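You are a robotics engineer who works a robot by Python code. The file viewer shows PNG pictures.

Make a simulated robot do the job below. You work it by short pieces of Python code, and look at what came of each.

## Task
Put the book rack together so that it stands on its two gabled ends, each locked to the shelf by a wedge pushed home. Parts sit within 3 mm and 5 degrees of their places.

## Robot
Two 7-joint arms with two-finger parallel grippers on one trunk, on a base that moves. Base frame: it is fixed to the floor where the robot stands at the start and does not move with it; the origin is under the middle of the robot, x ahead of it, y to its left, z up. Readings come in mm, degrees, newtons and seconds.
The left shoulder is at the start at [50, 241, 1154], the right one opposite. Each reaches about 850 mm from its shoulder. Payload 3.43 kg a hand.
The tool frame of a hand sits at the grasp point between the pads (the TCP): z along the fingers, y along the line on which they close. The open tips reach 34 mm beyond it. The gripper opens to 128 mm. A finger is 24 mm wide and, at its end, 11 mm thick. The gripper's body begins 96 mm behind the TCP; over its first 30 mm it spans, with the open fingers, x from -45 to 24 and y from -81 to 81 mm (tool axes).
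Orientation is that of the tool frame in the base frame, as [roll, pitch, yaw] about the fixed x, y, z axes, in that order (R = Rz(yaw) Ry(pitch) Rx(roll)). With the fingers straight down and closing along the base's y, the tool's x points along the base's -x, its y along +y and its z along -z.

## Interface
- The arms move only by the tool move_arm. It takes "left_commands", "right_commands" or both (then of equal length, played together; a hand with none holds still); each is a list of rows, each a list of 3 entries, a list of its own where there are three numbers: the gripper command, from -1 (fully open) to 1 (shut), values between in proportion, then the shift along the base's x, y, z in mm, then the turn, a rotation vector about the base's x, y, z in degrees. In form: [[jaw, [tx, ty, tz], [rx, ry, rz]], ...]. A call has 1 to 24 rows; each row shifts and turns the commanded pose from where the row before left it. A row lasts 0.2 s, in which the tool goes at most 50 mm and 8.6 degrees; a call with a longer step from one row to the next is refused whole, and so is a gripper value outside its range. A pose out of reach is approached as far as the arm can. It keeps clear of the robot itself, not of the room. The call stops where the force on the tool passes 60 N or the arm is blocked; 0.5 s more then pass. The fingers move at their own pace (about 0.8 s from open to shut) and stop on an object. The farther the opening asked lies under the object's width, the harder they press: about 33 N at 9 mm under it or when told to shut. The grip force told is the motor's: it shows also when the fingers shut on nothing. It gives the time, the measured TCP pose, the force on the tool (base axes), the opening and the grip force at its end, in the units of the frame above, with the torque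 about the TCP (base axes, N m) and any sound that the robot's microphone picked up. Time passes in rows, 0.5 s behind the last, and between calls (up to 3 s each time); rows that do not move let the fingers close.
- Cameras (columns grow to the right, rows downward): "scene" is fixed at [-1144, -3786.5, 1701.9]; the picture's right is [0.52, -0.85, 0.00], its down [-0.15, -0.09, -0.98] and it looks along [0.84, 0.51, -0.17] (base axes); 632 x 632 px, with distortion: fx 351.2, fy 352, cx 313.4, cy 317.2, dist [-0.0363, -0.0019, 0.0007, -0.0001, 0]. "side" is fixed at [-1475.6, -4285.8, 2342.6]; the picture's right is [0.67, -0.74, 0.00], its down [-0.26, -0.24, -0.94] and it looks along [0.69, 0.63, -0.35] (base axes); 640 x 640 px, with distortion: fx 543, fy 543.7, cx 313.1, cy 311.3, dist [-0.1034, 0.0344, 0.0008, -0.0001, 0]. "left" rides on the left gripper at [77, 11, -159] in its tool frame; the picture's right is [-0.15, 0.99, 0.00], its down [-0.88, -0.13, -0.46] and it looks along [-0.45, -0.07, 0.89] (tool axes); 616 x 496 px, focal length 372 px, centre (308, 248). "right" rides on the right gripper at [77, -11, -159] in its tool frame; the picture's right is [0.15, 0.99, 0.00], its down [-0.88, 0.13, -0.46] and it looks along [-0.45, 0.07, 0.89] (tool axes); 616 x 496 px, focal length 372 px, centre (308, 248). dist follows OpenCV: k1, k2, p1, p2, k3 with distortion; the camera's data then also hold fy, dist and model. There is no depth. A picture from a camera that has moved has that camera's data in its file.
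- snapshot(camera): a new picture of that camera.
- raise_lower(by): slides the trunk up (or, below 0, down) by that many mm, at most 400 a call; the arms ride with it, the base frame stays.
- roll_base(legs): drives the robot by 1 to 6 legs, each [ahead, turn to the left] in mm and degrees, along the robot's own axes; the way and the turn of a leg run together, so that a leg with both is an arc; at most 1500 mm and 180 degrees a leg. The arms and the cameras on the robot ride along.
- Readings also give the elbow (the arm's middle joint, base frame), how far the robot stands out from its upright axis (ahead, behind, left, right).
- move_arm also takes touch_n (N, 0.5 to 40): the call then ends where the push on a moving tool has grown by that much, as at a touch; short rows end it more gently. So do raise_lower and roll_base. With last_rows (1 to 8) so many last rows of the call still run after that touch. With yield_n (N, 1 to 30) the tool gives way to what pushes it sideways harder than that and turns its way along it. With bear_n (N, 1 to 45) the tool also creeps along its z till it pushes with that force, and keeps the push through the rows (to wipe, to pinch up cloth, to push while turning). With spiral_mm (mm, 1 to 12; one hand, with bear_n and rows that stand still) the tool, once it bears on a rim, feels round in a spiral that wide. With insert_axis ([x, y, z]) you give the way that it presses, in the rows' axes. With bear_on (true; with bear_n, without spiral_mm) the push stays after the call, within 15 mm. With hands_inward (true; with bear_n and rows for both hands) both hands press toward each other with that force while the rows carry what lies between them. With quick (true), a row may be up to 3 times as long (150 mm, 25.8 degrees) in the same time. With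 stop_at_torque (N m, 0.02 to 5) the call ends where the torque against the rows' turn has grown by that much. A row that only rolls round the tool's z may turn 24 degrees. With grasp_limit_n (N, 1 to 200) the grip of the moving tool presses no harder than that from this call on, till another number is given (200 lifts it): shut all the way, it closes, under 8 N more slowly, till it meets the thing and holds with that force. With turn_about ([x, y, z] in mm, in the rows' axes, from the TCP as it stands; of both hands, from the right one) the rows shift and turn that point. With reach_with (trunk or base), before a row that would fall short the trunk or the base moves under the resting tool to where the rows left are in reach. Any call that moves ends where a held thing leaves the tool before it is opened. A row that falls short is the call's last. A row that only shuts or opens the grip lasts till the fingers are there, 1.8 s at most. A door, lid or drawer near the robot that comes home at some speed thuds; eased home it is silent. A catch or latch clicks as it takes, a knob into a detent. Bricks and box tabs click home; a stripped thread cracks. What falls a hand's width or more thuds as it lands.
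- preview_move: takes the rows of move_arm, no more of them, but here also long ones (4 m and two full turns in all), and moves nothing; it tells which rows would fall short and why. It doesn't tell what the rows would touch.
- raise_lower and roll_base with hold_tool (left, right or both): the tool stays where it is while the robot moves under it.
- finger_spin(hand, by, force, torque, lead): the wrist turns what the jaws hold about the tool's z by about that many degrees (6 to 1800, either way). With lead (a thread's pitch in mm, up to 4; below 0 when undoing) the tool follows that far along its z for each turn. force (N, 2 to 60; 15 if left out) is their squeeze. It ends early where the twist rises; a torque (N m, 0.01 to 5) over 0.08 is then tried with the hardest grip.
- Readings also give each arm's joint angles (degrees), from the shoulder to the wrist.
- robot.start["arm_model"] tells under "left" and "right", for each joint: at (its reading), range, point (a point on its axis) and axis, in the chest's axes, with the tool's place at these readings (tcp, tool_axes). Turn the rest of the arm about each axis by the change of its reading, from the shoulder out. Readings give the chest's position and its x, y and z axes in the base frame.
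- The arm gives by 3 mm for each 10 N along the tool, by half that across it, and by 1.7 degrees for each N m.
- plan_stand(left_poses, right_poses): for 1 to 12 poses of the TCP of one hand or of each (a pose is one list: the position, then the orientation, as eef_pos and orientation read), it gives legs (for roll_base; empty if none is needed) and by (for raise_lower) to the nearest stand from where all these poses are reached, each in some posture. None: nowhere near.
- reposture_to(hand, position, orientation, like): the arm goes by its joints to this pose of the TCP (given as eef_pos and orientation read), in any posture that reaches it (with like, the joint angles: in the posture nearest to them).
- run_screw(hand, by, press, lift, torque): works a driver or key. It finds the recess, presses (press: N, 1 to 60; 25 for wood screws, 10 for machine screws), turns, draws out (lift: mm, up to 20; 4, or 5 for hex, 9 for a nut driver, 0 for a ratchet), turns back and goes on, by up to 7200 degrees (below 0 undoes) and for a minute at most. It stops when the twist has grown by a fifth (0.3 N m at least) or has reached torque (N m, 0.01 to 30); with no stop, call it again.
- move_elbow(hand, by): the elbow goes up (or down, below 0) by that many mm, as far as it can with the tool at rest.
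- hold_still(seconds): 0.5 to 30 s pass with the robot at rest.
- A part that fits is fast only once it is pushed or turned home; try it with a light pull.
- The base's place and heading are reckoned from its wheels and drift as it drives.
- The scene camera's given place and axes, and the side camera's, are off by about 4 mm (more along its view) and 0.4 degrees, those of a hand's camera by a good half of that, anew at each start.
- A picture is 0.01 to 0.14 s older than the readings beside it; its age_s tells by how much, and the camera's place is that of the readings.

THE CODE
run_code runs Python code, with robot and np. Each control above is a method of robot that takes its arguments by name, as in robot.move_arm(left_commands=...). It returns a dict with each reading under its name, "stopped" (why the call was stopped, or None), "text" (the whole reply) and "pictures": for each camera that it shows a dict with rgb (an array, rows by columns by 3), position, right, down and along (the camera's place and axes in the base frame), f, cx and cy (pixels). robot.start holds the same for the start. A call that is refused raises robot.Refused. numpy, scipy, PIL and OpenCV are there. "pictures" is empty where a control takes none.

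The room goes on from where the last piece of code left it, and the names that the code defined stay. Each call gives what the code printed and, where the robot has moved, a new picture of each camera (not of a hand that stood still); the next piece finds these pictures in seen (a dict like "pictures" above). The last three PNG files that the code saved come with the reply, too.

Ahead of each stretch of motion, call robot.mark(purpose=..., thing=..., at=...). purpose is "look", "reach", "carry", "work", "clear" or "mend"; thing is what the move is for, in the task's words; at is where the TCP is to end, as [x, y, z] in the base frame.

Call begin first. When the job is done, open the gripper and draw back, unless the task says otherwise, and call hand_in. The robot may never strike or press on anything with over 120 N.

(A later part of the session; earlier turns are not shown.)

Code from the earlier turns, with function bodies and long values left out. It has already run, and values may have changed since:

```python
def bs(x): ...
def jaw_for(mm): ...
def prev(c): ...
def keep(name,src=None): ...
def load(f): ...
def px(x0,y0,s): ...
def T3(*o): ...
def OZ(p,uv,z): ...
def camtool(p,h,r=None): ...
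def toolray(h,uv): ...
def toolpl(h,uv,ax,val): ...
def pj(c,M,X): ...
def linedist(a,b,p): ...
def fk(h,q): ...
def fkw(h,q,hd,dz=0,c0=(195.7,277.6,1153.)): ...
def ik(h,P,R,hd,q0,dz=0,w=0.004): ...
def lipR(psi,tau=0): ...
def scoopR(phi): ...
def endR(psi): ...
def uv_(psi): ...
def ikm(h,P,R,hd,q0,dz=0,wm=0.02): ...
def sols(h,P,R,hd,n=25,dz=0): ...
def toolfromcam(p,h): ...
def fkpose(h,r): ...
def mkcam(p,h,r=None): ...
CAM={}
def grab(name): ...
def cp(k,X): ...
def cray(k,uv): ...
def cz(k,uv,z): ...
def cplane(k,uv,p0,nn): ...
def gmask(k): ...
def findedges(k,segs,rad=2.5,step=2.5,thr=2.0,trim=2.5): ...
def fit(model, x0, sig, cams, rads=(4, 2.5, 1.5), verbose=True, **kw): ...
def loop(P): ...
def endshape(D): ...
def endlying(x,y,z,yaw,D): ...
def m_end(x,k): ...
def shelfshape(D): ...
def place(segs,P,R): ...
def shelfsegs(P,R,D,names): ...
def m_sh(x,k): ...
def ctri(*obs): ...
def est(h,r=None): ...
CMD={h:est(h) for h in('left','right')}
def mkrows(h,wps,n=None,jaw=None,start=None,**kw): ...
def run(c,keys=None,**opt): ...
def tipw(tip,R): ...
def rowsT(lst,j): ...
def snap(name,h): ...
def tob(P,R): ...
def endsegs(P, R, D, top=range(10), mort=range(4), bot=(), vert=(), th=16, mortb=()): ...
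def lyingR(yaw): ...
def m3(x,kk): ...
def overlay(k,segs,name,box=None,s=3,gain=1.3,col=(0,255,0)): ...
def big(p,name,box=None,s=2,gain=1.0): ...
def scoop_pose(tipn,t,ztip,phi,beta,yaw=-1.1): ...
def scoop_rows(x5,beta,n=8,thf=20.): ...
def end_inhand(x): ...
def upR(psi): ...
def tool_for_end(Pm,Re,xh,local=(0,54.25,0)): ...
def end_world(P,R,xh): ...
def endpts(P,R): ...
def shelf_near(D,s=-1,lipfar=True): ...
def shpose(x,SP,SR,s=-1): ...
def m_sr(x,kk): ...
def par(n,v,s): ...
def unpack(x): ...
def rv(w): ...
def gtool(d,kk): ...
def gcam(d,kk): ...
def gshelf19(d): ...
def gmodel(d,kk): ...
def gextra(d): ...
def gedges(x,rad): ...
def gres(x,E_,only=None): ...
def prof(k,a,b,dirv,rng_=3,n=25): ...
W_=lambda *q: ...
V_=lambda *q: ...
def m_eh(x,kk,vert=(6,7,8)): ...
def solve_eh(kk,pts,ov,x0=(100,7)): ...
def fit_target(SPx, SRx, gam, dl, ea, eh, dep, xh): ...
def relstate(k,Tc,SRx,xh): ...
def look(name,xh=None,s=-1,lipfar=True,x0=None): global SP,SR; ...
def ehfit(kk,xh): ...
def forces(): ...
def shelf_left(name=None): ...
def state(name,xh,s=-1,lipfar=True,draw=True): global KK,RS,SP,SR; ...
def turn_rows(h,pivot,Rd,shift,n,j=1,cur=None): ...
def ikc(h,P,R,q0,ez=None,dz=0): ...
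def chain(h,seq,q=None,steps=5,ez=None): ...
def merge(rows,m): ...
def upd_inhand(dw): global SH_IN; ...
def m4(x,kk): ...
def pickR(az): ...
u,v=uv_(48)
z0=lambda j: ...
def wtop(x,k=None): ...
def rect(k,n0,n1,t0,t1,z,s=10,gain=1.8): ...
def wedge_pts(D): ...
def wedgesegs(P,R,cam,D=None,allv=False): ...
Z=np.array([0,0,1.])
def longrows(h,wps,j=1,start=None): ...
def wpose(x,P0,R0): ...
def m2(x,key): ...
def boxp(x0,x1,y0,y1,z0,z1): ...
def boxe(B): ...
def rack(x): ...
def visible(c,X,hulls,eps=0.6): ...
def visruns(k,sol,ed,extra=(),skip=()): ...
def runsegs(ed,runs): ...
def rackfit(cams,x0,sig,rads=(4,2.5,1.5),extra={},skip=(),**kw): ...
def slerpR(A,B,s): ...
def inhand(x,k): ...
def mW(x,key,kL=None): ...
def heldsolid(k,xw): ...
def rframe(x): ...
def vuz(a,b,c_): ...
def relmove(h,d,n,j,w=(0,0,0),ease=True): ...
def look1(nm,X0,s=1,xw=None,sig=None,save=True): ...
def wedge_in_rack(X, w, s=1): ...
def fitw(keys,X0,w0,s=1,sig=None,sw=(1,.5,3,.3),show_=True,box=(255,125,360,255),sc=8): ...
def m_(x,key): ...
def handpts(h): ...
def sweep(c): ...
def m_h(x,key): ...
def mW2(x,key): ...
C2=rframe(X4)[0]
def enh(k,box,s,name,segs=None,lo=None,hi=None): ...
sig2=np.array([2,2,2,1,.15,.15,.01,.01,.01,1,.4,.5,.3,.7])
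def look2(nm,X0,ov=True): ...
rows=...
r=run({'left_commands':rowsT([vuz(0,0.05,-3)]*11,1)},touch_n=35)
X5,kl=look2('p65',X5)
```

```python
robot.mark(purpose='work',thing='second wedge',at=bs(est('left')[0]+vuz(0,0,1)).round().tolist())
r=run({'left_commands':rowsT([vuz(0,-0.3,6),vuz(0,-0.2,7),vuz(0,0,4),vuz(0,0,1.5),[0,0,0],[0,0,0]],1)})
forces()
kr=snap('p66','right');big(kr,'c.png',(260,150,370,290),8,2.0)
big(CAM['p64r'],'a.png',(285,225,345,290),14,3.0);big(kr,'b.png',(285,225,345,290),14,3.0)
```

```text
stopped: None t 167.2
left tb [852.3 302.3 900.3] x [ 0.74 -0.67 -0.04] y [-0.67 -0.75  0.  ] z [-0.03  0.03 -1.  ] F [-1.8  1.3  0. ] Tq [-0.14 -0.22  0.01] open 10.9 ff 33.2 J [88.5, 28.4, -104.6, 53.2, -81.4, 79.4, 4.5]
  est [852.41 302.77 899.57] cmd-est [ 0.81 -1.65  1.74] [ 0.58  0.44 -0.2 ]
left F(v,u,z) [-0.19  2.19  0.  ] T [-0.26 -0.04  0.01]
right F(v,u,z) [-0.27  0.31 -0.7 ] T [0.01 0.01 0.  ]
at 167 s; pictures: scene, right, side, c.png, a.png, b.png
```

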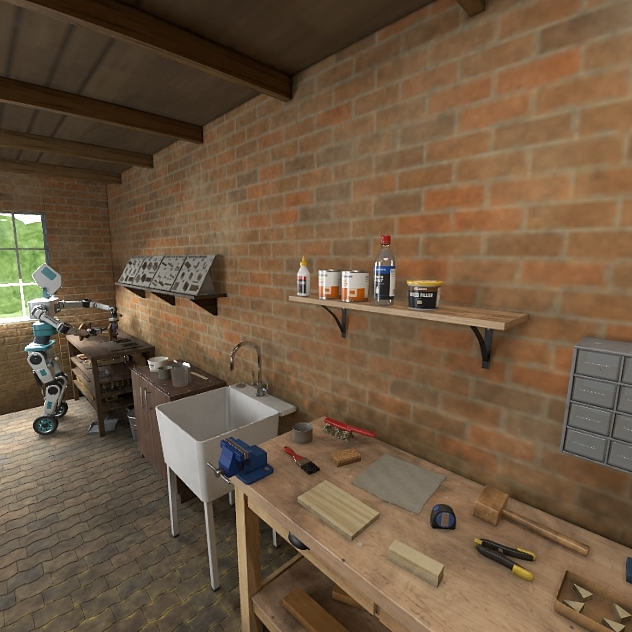

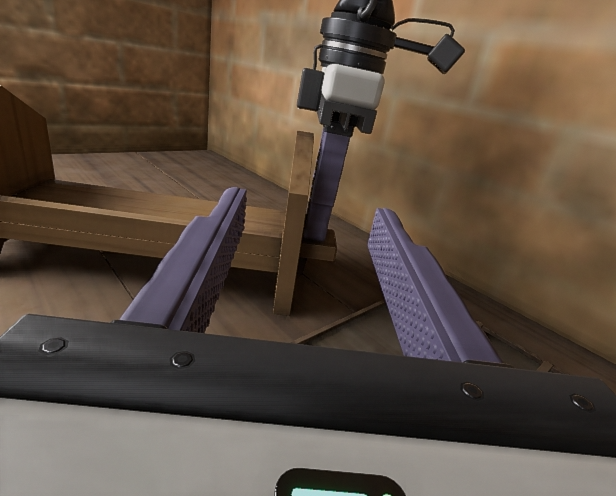

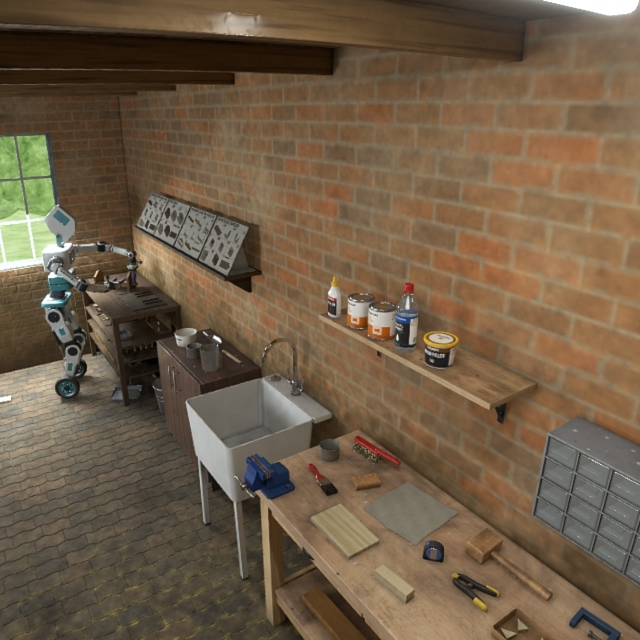

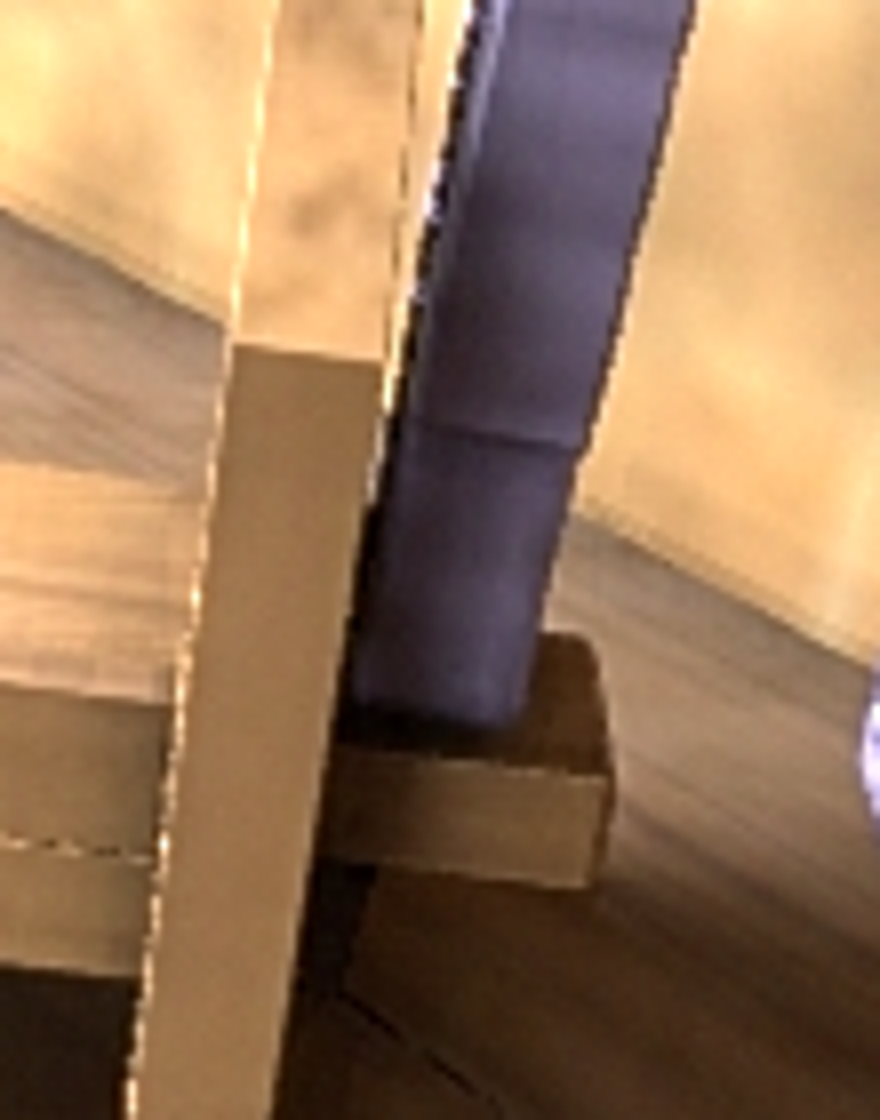

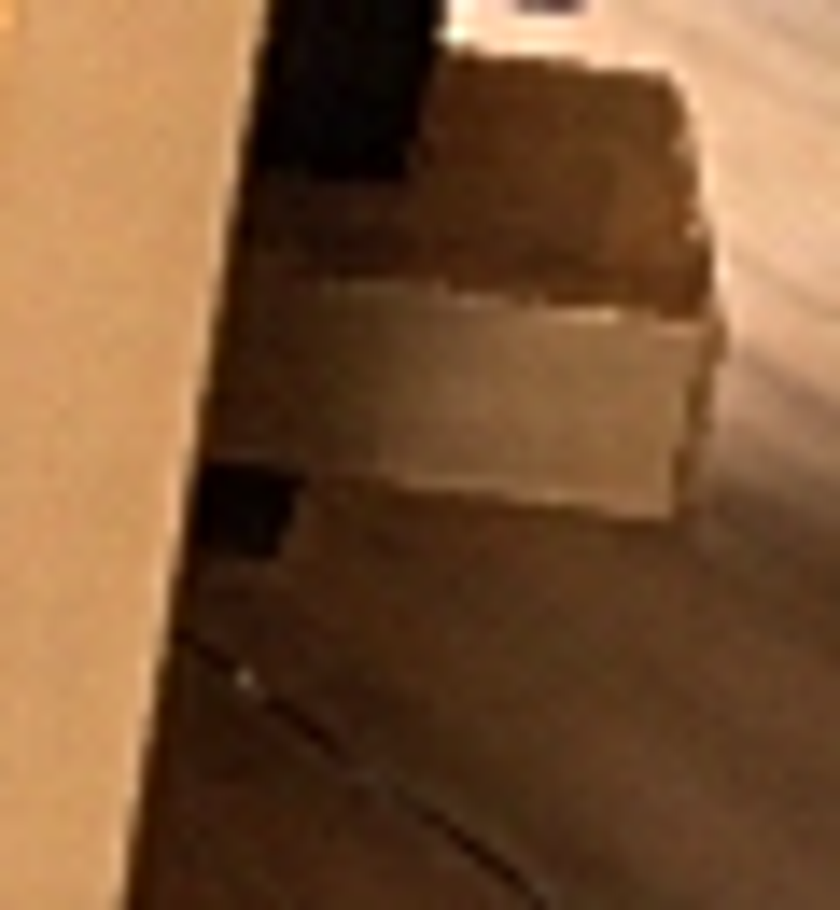

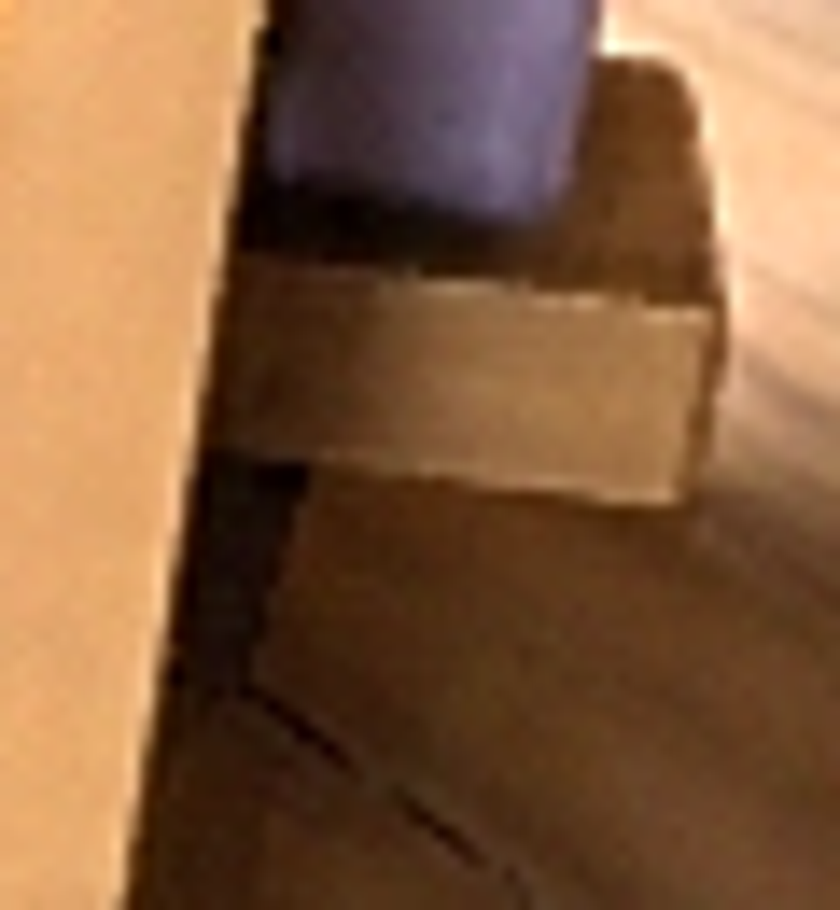

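```python
robot.mark(purpose='work',thing='second wedge',at=bs(est('left')[0]+vuz(0,0,20)).round().tolist())
jo=jaw_for(24)
r=run({'left_commands':rowsT([vuz(0,0.5,-2)],jo)+z0(jo)+rowsT([vuz(0,0,7),vuz(0,0,12),vuz(0,0,6)],jo)})
forces()
kl=snap('p67','left');kr=snap('p67','right');big(kr,'c.png',(280,190,350,290),11,2.6)
X5[5]=0;X5[10]=0;X5[2]=-2
X6,w2=fitw(['p67l'],X5,[0,0,22,0],s=-1,sig=sig2,show_=False)
enh(kl,(255,125,360,255),8,'a.png',lo=6,hi=60)
Pk,Rk=rframe(X6);print('tips over tenon',[((kl['P']+kl['R']@np.array([a,0,33.4])-Pk)@Rk).round(1) for a in(-12,12)])
```

```text
stopped: None t 168.7
left tb [851.3 301.5 926.2] x [ 0.74 -0.67 -0.05] y [-0.67 -0.75  0.  ] z [-0.04  0.03 -1.  ] F [-0.4  0.3  0. ] Tq [ 0.01 -0.01 -0.01] open 23.6 ff 0.0 J [91.3, 28.6, -104.4, 53.9, -80.3, 82.5, 4.8]
  est [851.6  301.39 926.69] cmd-est [ 1.24  0.06 -2.37] [ 0.34  0.01 -0.21]
left F(v,u,z) [-0.02  0.5   0.  ] T [ 0.   -0.01 -0.01]
right F(v,u,z) [ 0.05 -0.28  0.  ] T [-0.02  0.01  0.03]
n 893 rms 0.34
[ 0.32 -0.86 -2.99 -0.05  0.04 -0.43  0.28  0.41  0.02 -1.41  0.38 -0.09 -0.21  0.02] wedge [ 0.51  0.51 22.4   0.01]
tips over tenon [array([  -0.9, -171.3,   31.1]), array([  -0.8, -195.2,   29.7])]
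at 169 s; pictures: scene, left, side, c.png, a.png
```

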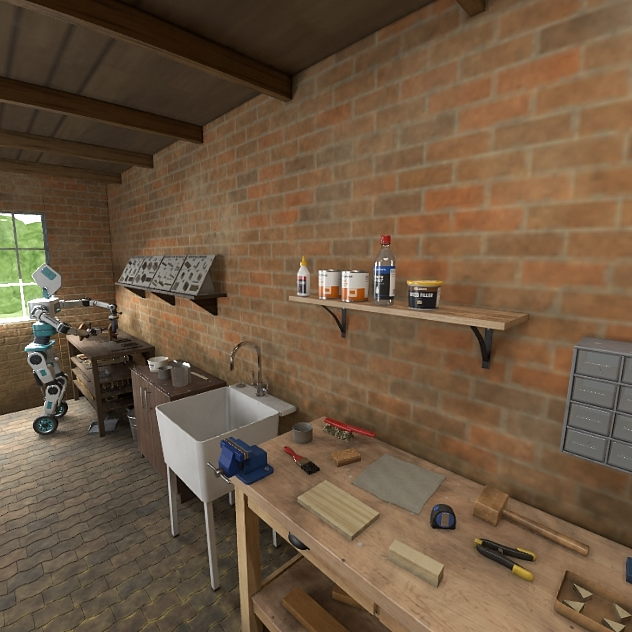

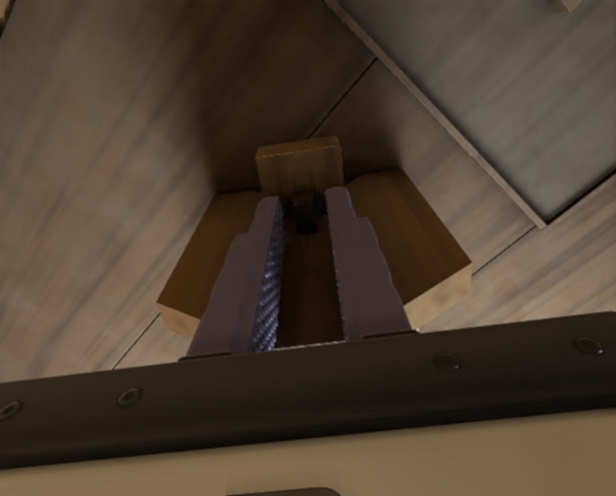

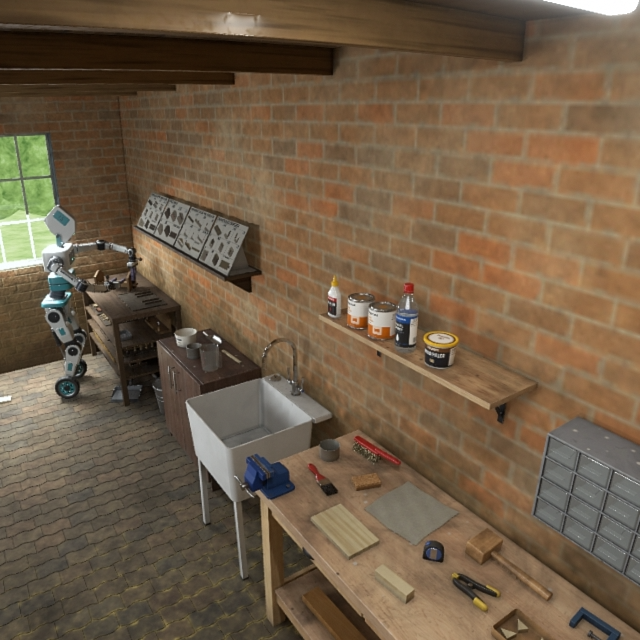

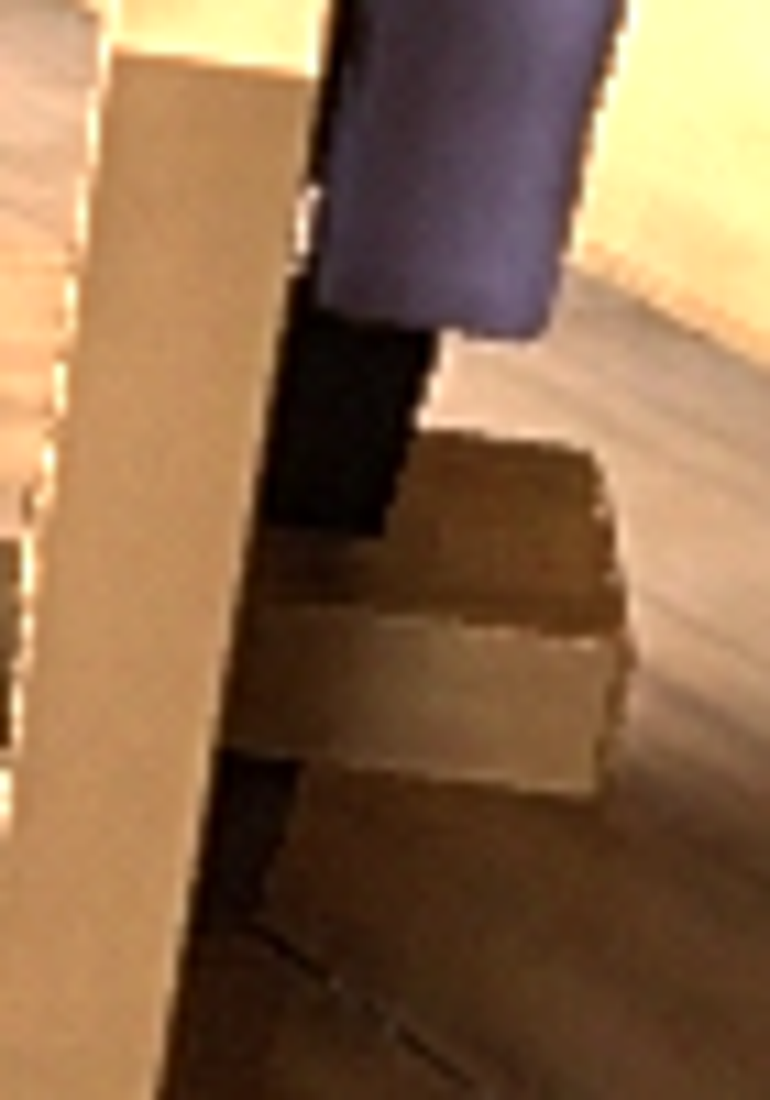

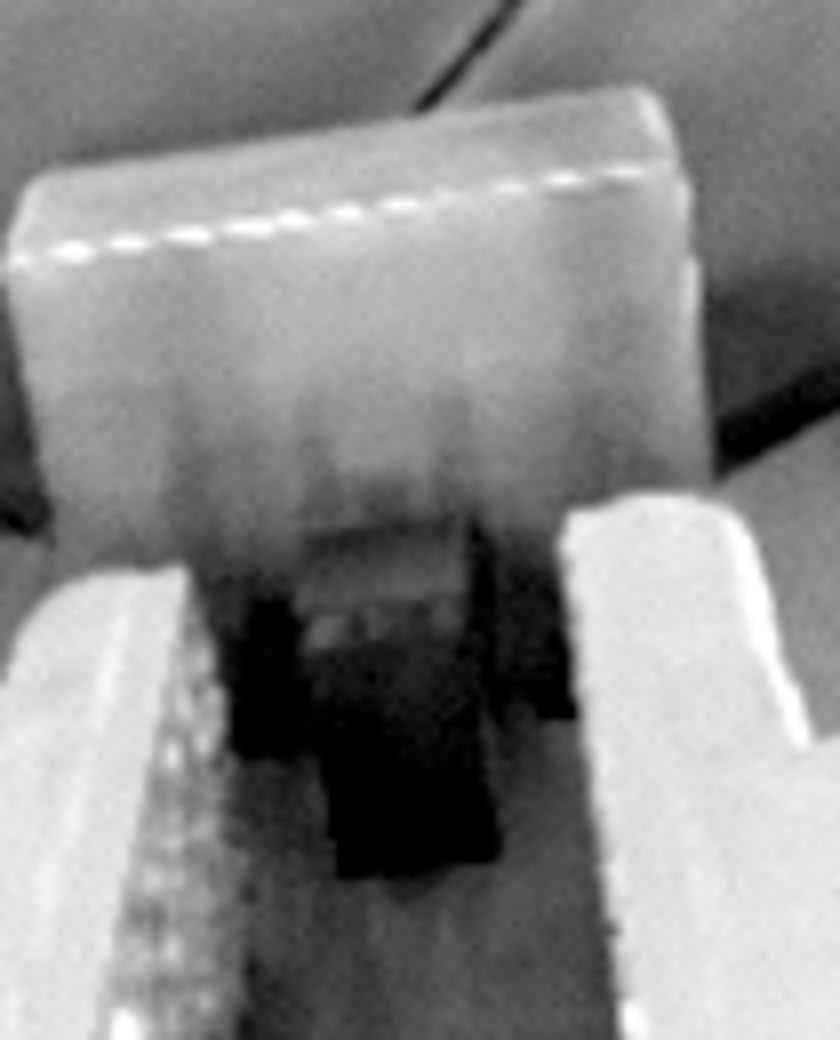

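```python
robot.mark(purpose='work',thing='second wedge',at=bs(est('left')[0]+vuz(1,0,-8)).round().tolist())
r=run({'left_commands':z0(1)+rowsT([vuz(0.5,0,-2),vuz(0.5,0,-3)]+[vuz(0,0,-3)]*10,1)},touch_n=35)
forces();print([ (k_,r[k_]) for k_ in r if 'sound' in k_ or 'heard' in k_])
kl=snap('p68','left');kr=snap('p68','right');big(kr,'c.png',(280,190,350,290),11,2.6)
X7,mm=rackfit(['p68l'],np.r_[X6[:2],-2,X6[3:5],0,X6[6:10],0,X6[11:]],sig2,rads=(3,2,1.2),step=1.2,thr=1.0,skip=('hole2',));print(X7.round(2))
Pk,Rk=rframe(X7);print('tip over tenon',((kl['P']+kl['R']@np.array([-4,0,33.4])-Pk)@Rk).round(1))
```

```text
stopped: stopped in row 12 (left hand): the force on the tool changed by as much as was asked; the commanded pose now lies on the row's line, as far along as the tool got t 171.9
left tb [856.  303.  917.7] x [ 0.74 -0.67 -0.05] y [-0.67 -0.75  0.  ] z [-0.04  0.03 -1.  ] F [ 2.2 -0.8  5. ] Tq [-0.02 -0.03 -0.01] open 0.0 ff 25.3 J [90.2, 28.0, -104.2, 52.1, -80.7, 81.9, 3.7]
  est [855.85 302.74 918.24] cmd-est [0. 0. 0.] [0. 0. 0.]
["stopped in row 12 (left hand): the force on the tool changed by as much as was asked; the commanded pose now lies on the row's line, as far along as the tool got"]
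left F(v,u,z) [ 0.92 -2.2   5.  ] T [-0.04  0.   -0.01]
right F(v,u,z) [-0.66  0.09  0.8 ] T [-0.03 -0.01  0.01]
[]
n 814 rms 0.33
[ 0.97 -0.86 -3.28 -0.04  0.08 -0.47  0.28  0.41  0.02 -1.52  0.39 -0.09 -0.32  0.02]
tip over tenon [   2.4 -180.9   22. ]
at 172 s; pictures: scene, right, left, side, c.png
```

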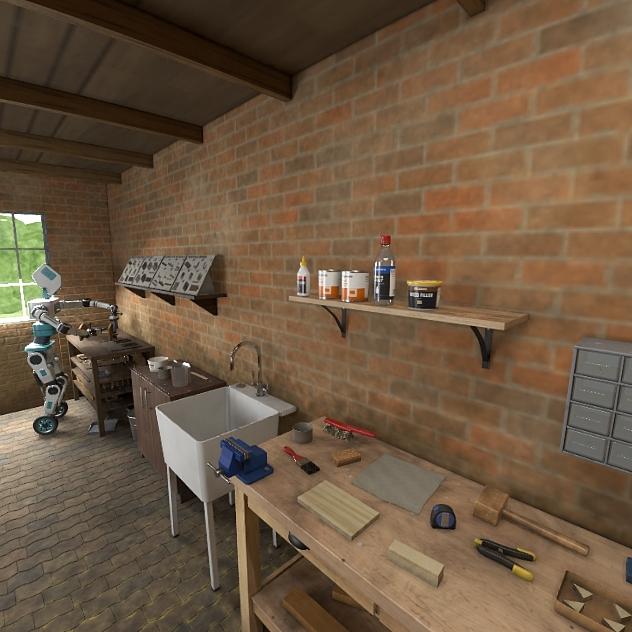

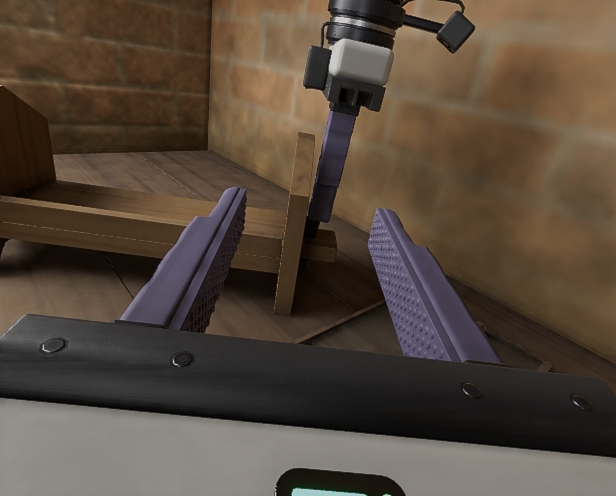

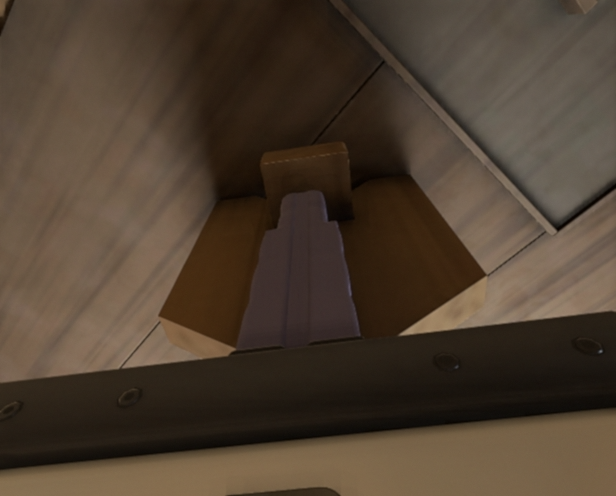

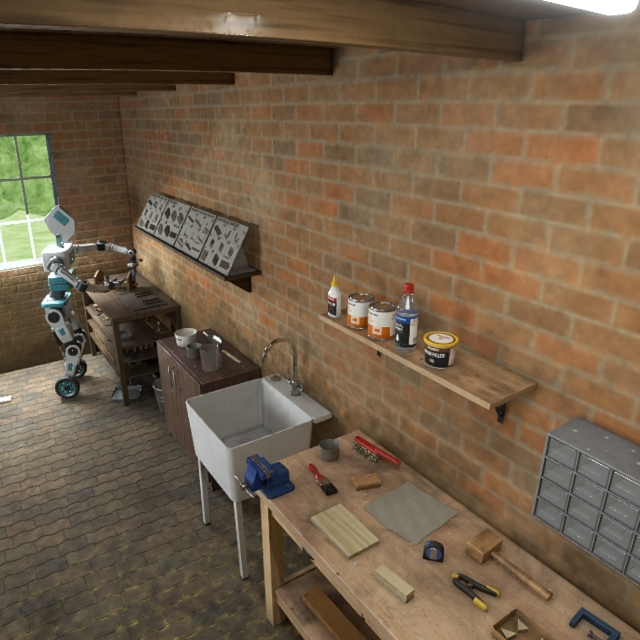

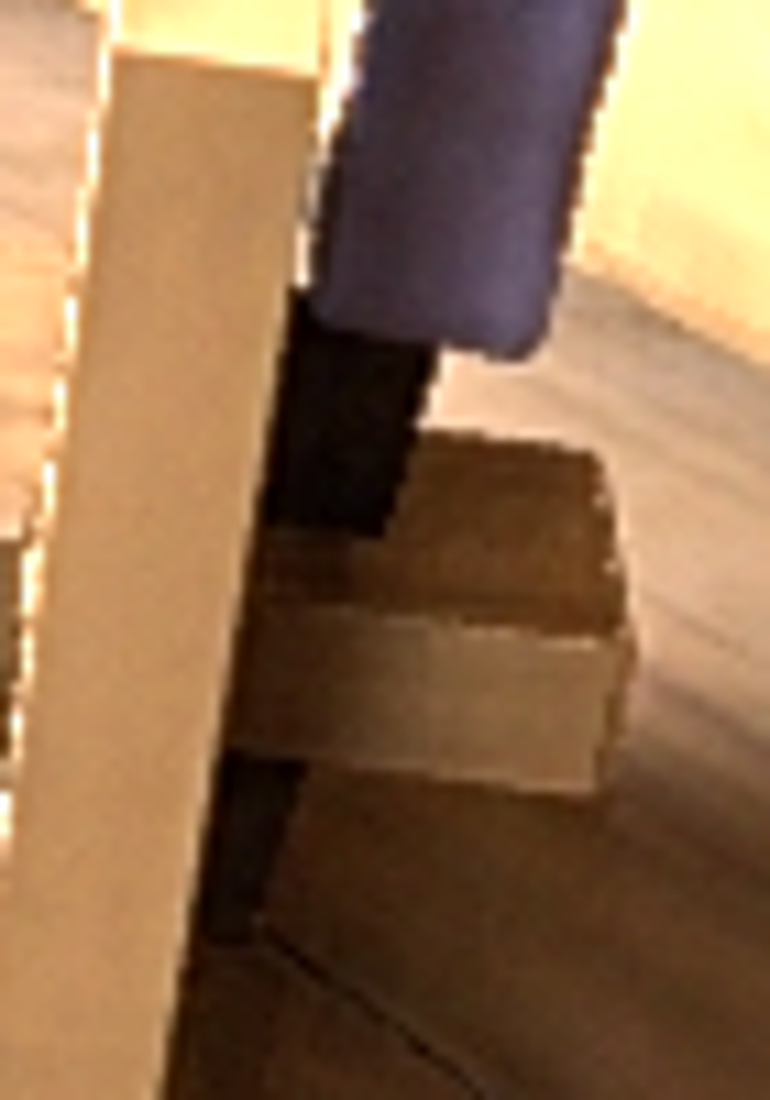

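```python
CMD['left']=est('left');P_,R_=CMD['left']
wl=[(P_+vuz(0,-3,30),R_),(P_+vuz(0,-2,118),R_),(C2-110*u-5*v+Z*205,lipR(28)),(C2+155*u-8*v+Z*228,lipR(-55))]
jf=lambda s:1 if s<0.06 else -1
cl=mkrows('left',wl,None,jf,vmax=38);print(len(cl),[r_[0] for r_ in cl])
c={'left_commands':cl+z0(-1),'right_commands':z0(-1)*(len(cl)+1)}
t_=robot.preview_move(**c)['text'];print(t_)
chain('left',[(str(i),)+a for i,a in enumerate(wl)])
if t_.startswith('every row'):
    robot.mark(purpose='clear',thing='book rack',at=bs(wl[-1][0]).round().tolist())
    r=run(c)
    kl=snap('p69','left');kr=snap('p69','right')
    big(kl,'a.png',(180,40,616,330),3,1.3);big(kr,'b.png',(240,115,380,325),6,2.0)
```

```text
19 [1.0, -1.0, -1.0, -1.0, -1.0, -1.0, -1.0, -1.0, -1.0, -1.0, -1.0, -1.0, -1.0, -1.0, -1.0, -1.0, -1.0, -1.0, -1.0]
every row is in reach
0        err  0.0 [858. 301. 948.] [ 91.  27. -98.  51. -84.  87.   3.] elb [ 643.  492. 1212.]
1        err  0.0 [ 857.  301. 1036.] [ 99.  27. -98.  50. -81.  95.   3.] elb [ 640.  491. 1256.]
2        err  0.0 [ 792.  348. 1070.] [106.  46. -98.  82. -79.  95.  -4.] elb [ 617.  591. 1274.]
3        err  0.0 [ 593.  523. 1093.] [125.  92. -98. 131. -72. 111. -80.] elb [ 457.  766. 1215.]
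stopped: None t 176.1
left tb [ 589.1  523.5 1090.8] x [-0.82 -0.57 -0.01] y [-0.57  0.82 -0.  ] z [ 0.01  0.   -1.  ] F [-0.4 -0.2  0.2] Tq [ 0.   -0.01  0.01] open 127.7 ff 0.0 J [113.9, 93.1, -86.5, 132.7, -71.9, 110.5, -80.1]
right tb [676.6 143.3 963.7] x [-0.01  0.    1.  ] y [ 0.74 -0.67  0.  ] z [0.67 0.74 0.  ] F [ 0.7 -0.2  0. ] Tq [0.01 0.   0.05] open 127.9 ff 0.0 J [58.4, 35.4, -93.7, 92.7, -138.2, -21.1, 18.7]
  est [ 589.56  523.55 1090.72] cmd-est [ 3.15 -0.26  1.89] [-0.    0.35  0.3 ]
  est [677.14 143.64 963.7 ] cmd-est [-1.49 -0.48  0.91] [-0.01  0.28  0.16]
at 176 s; pictures: scene, right, left, side, a.png, b.png
```

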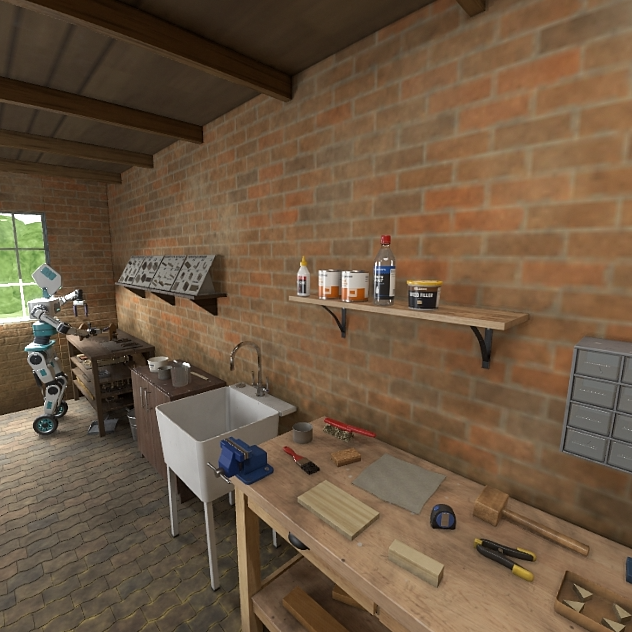

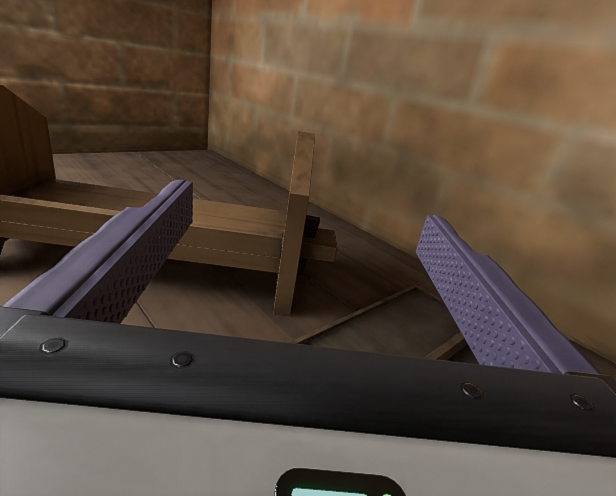

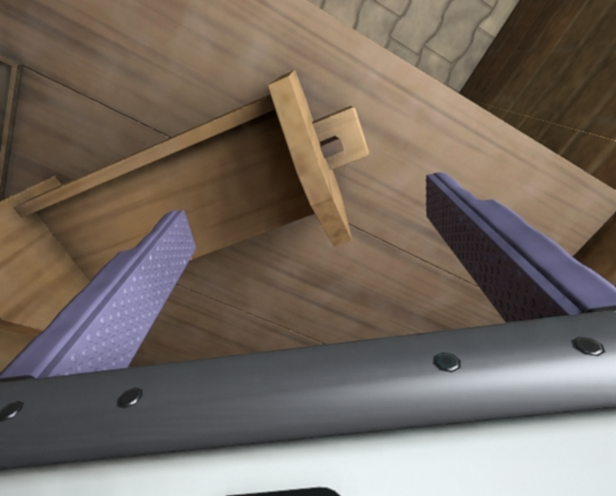

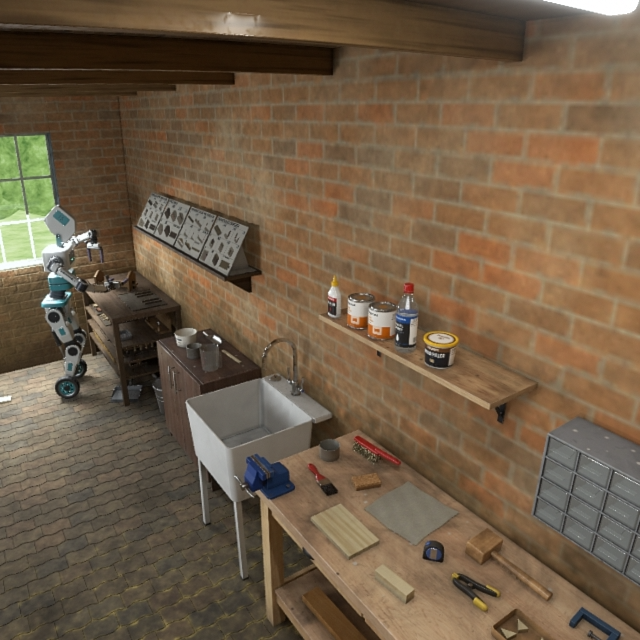

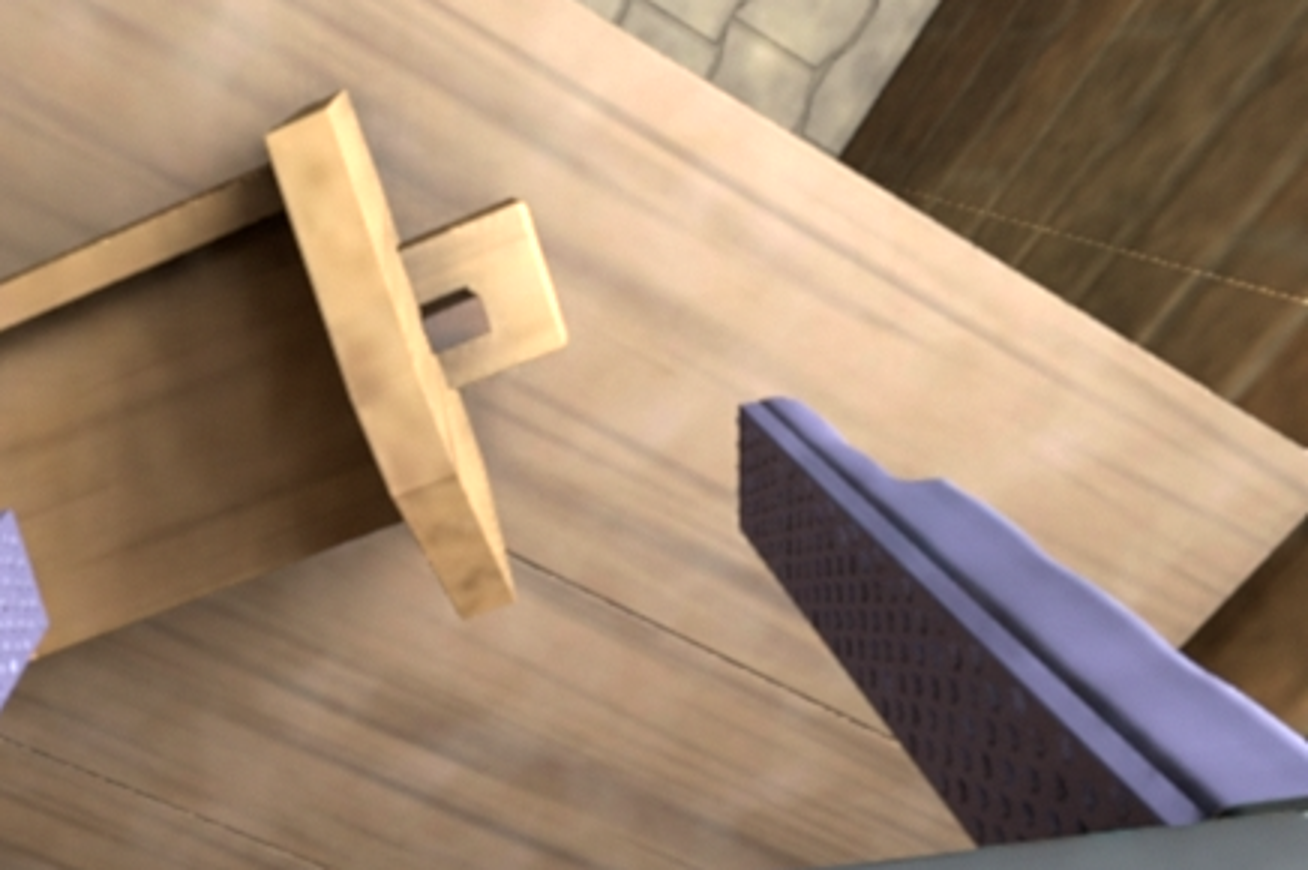

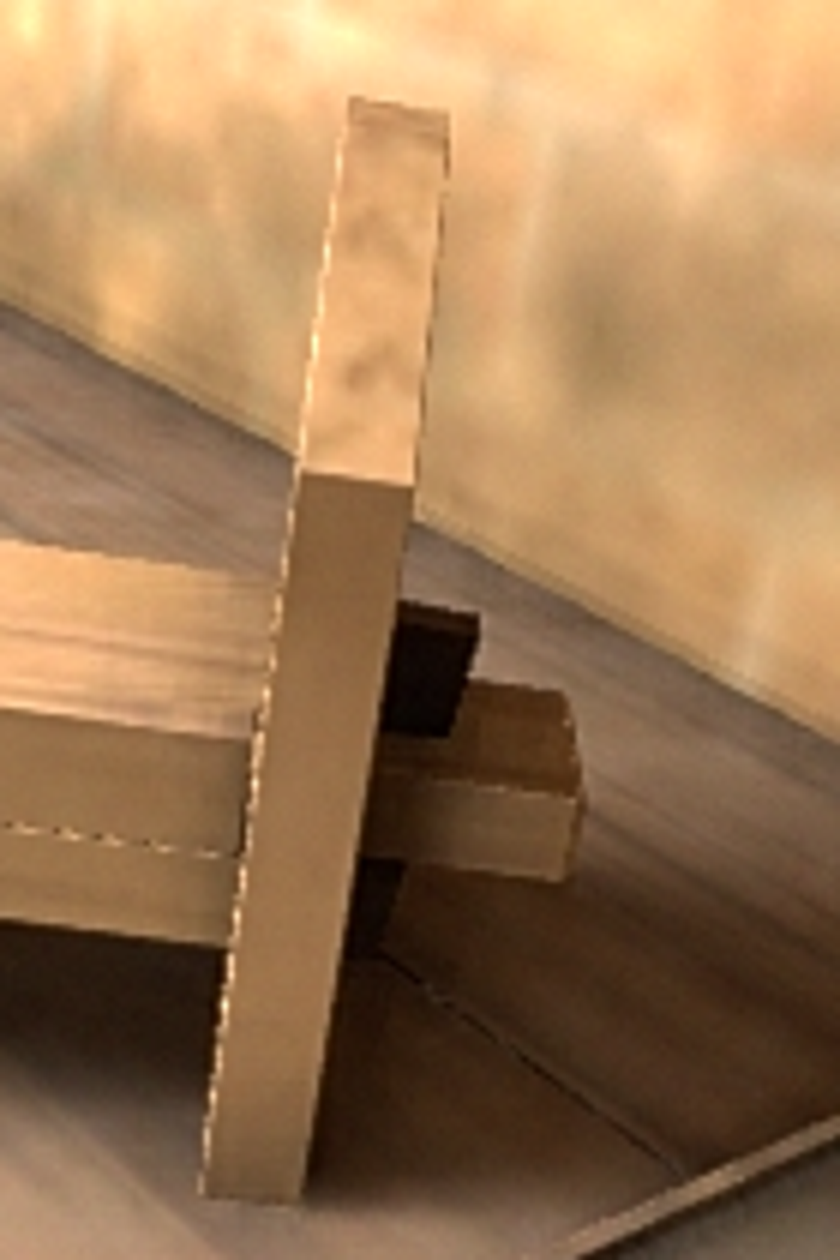

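```python
X0=np.zeros(14);X0[:3]=[0.6,0.5,-2.3];X0[13]=0.7
sg=np.array([2,2,2,1,.3,.3,1.5,1,1,1.5,1,1,.5,.3])
Xa,wa=fitw(['p69l'],X0,[0,0,23,0],s=1,sig=sg,sw=(.4,.3,4,.5),show_=True,box=(250,60,390,255),sc=5)
import shutil;shutil.copy('a.png','b.png')
Xb,wb=fitw(['p69r'],X0,[0,0,22,0],s=-1,sig=sg,sw=(.4,.3,4,.5),show_=True,box=(240,115,380,325),sc=5)
print('near end: gap,tilt,yaw',Xa[6:9].round(2),'head',wa[2].round(1),'| far end',Xb[9:12].round(2),'head',wb[2].round(1))
```

```text
n 1947 rms 0.4
[ 2.15  3.23 -1.89 -0.32 -0.46 -1.31 -2.12 -1.53  0.11 -1.79  0.57  1.14  0.55  0.7 ] wedge [-0.28 -0.33 23.57  0.  ]
n 1816 rms 0.37
[ 3.02  0.56 -1.58 -0.67 -0.21 -0.21  3.01 -0.61  0.65 -0.45  0.21  0.52  0.03  0.7 ] wedge [-0.05  0.12 22.1  -0.1 ]
near end: gap,tilt,yaw [-2.12 -1.53  0.11] head 23.6 | far end [-0.45  0.21  0.52] head 22.1
at 176 s; pictures: b.png, a.png
```

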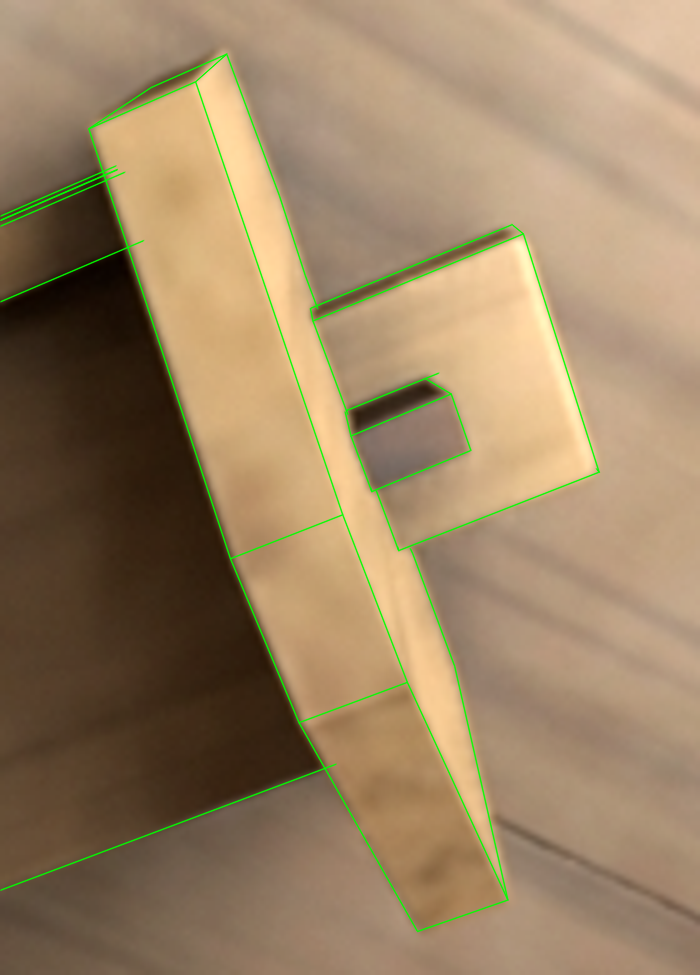

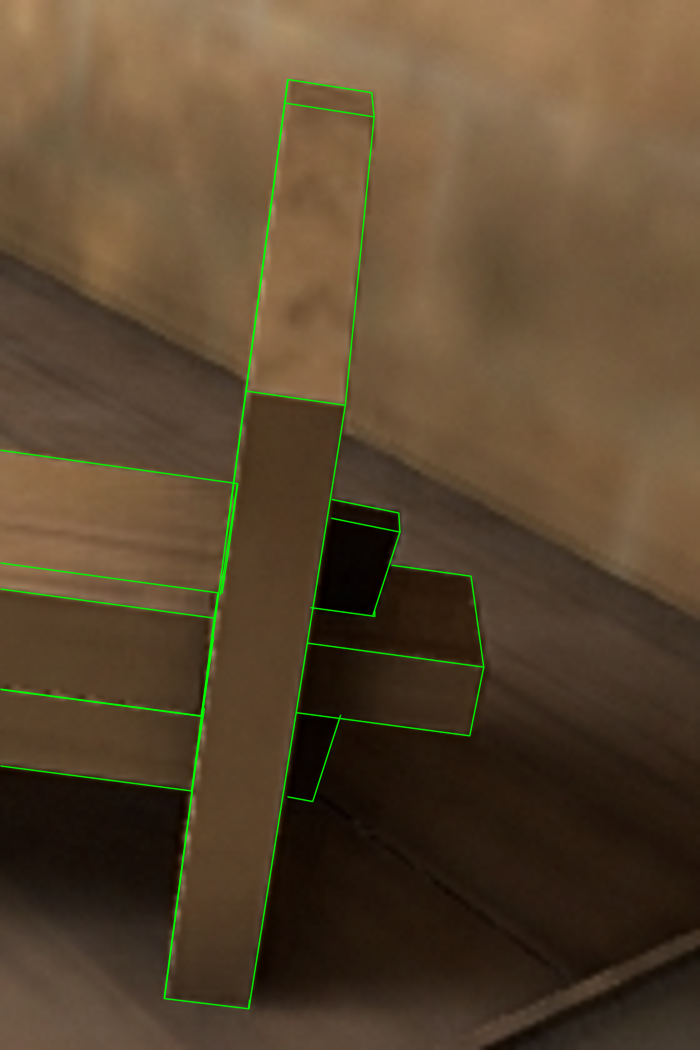

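Request:
hand_in()

```text
Handed in.
```

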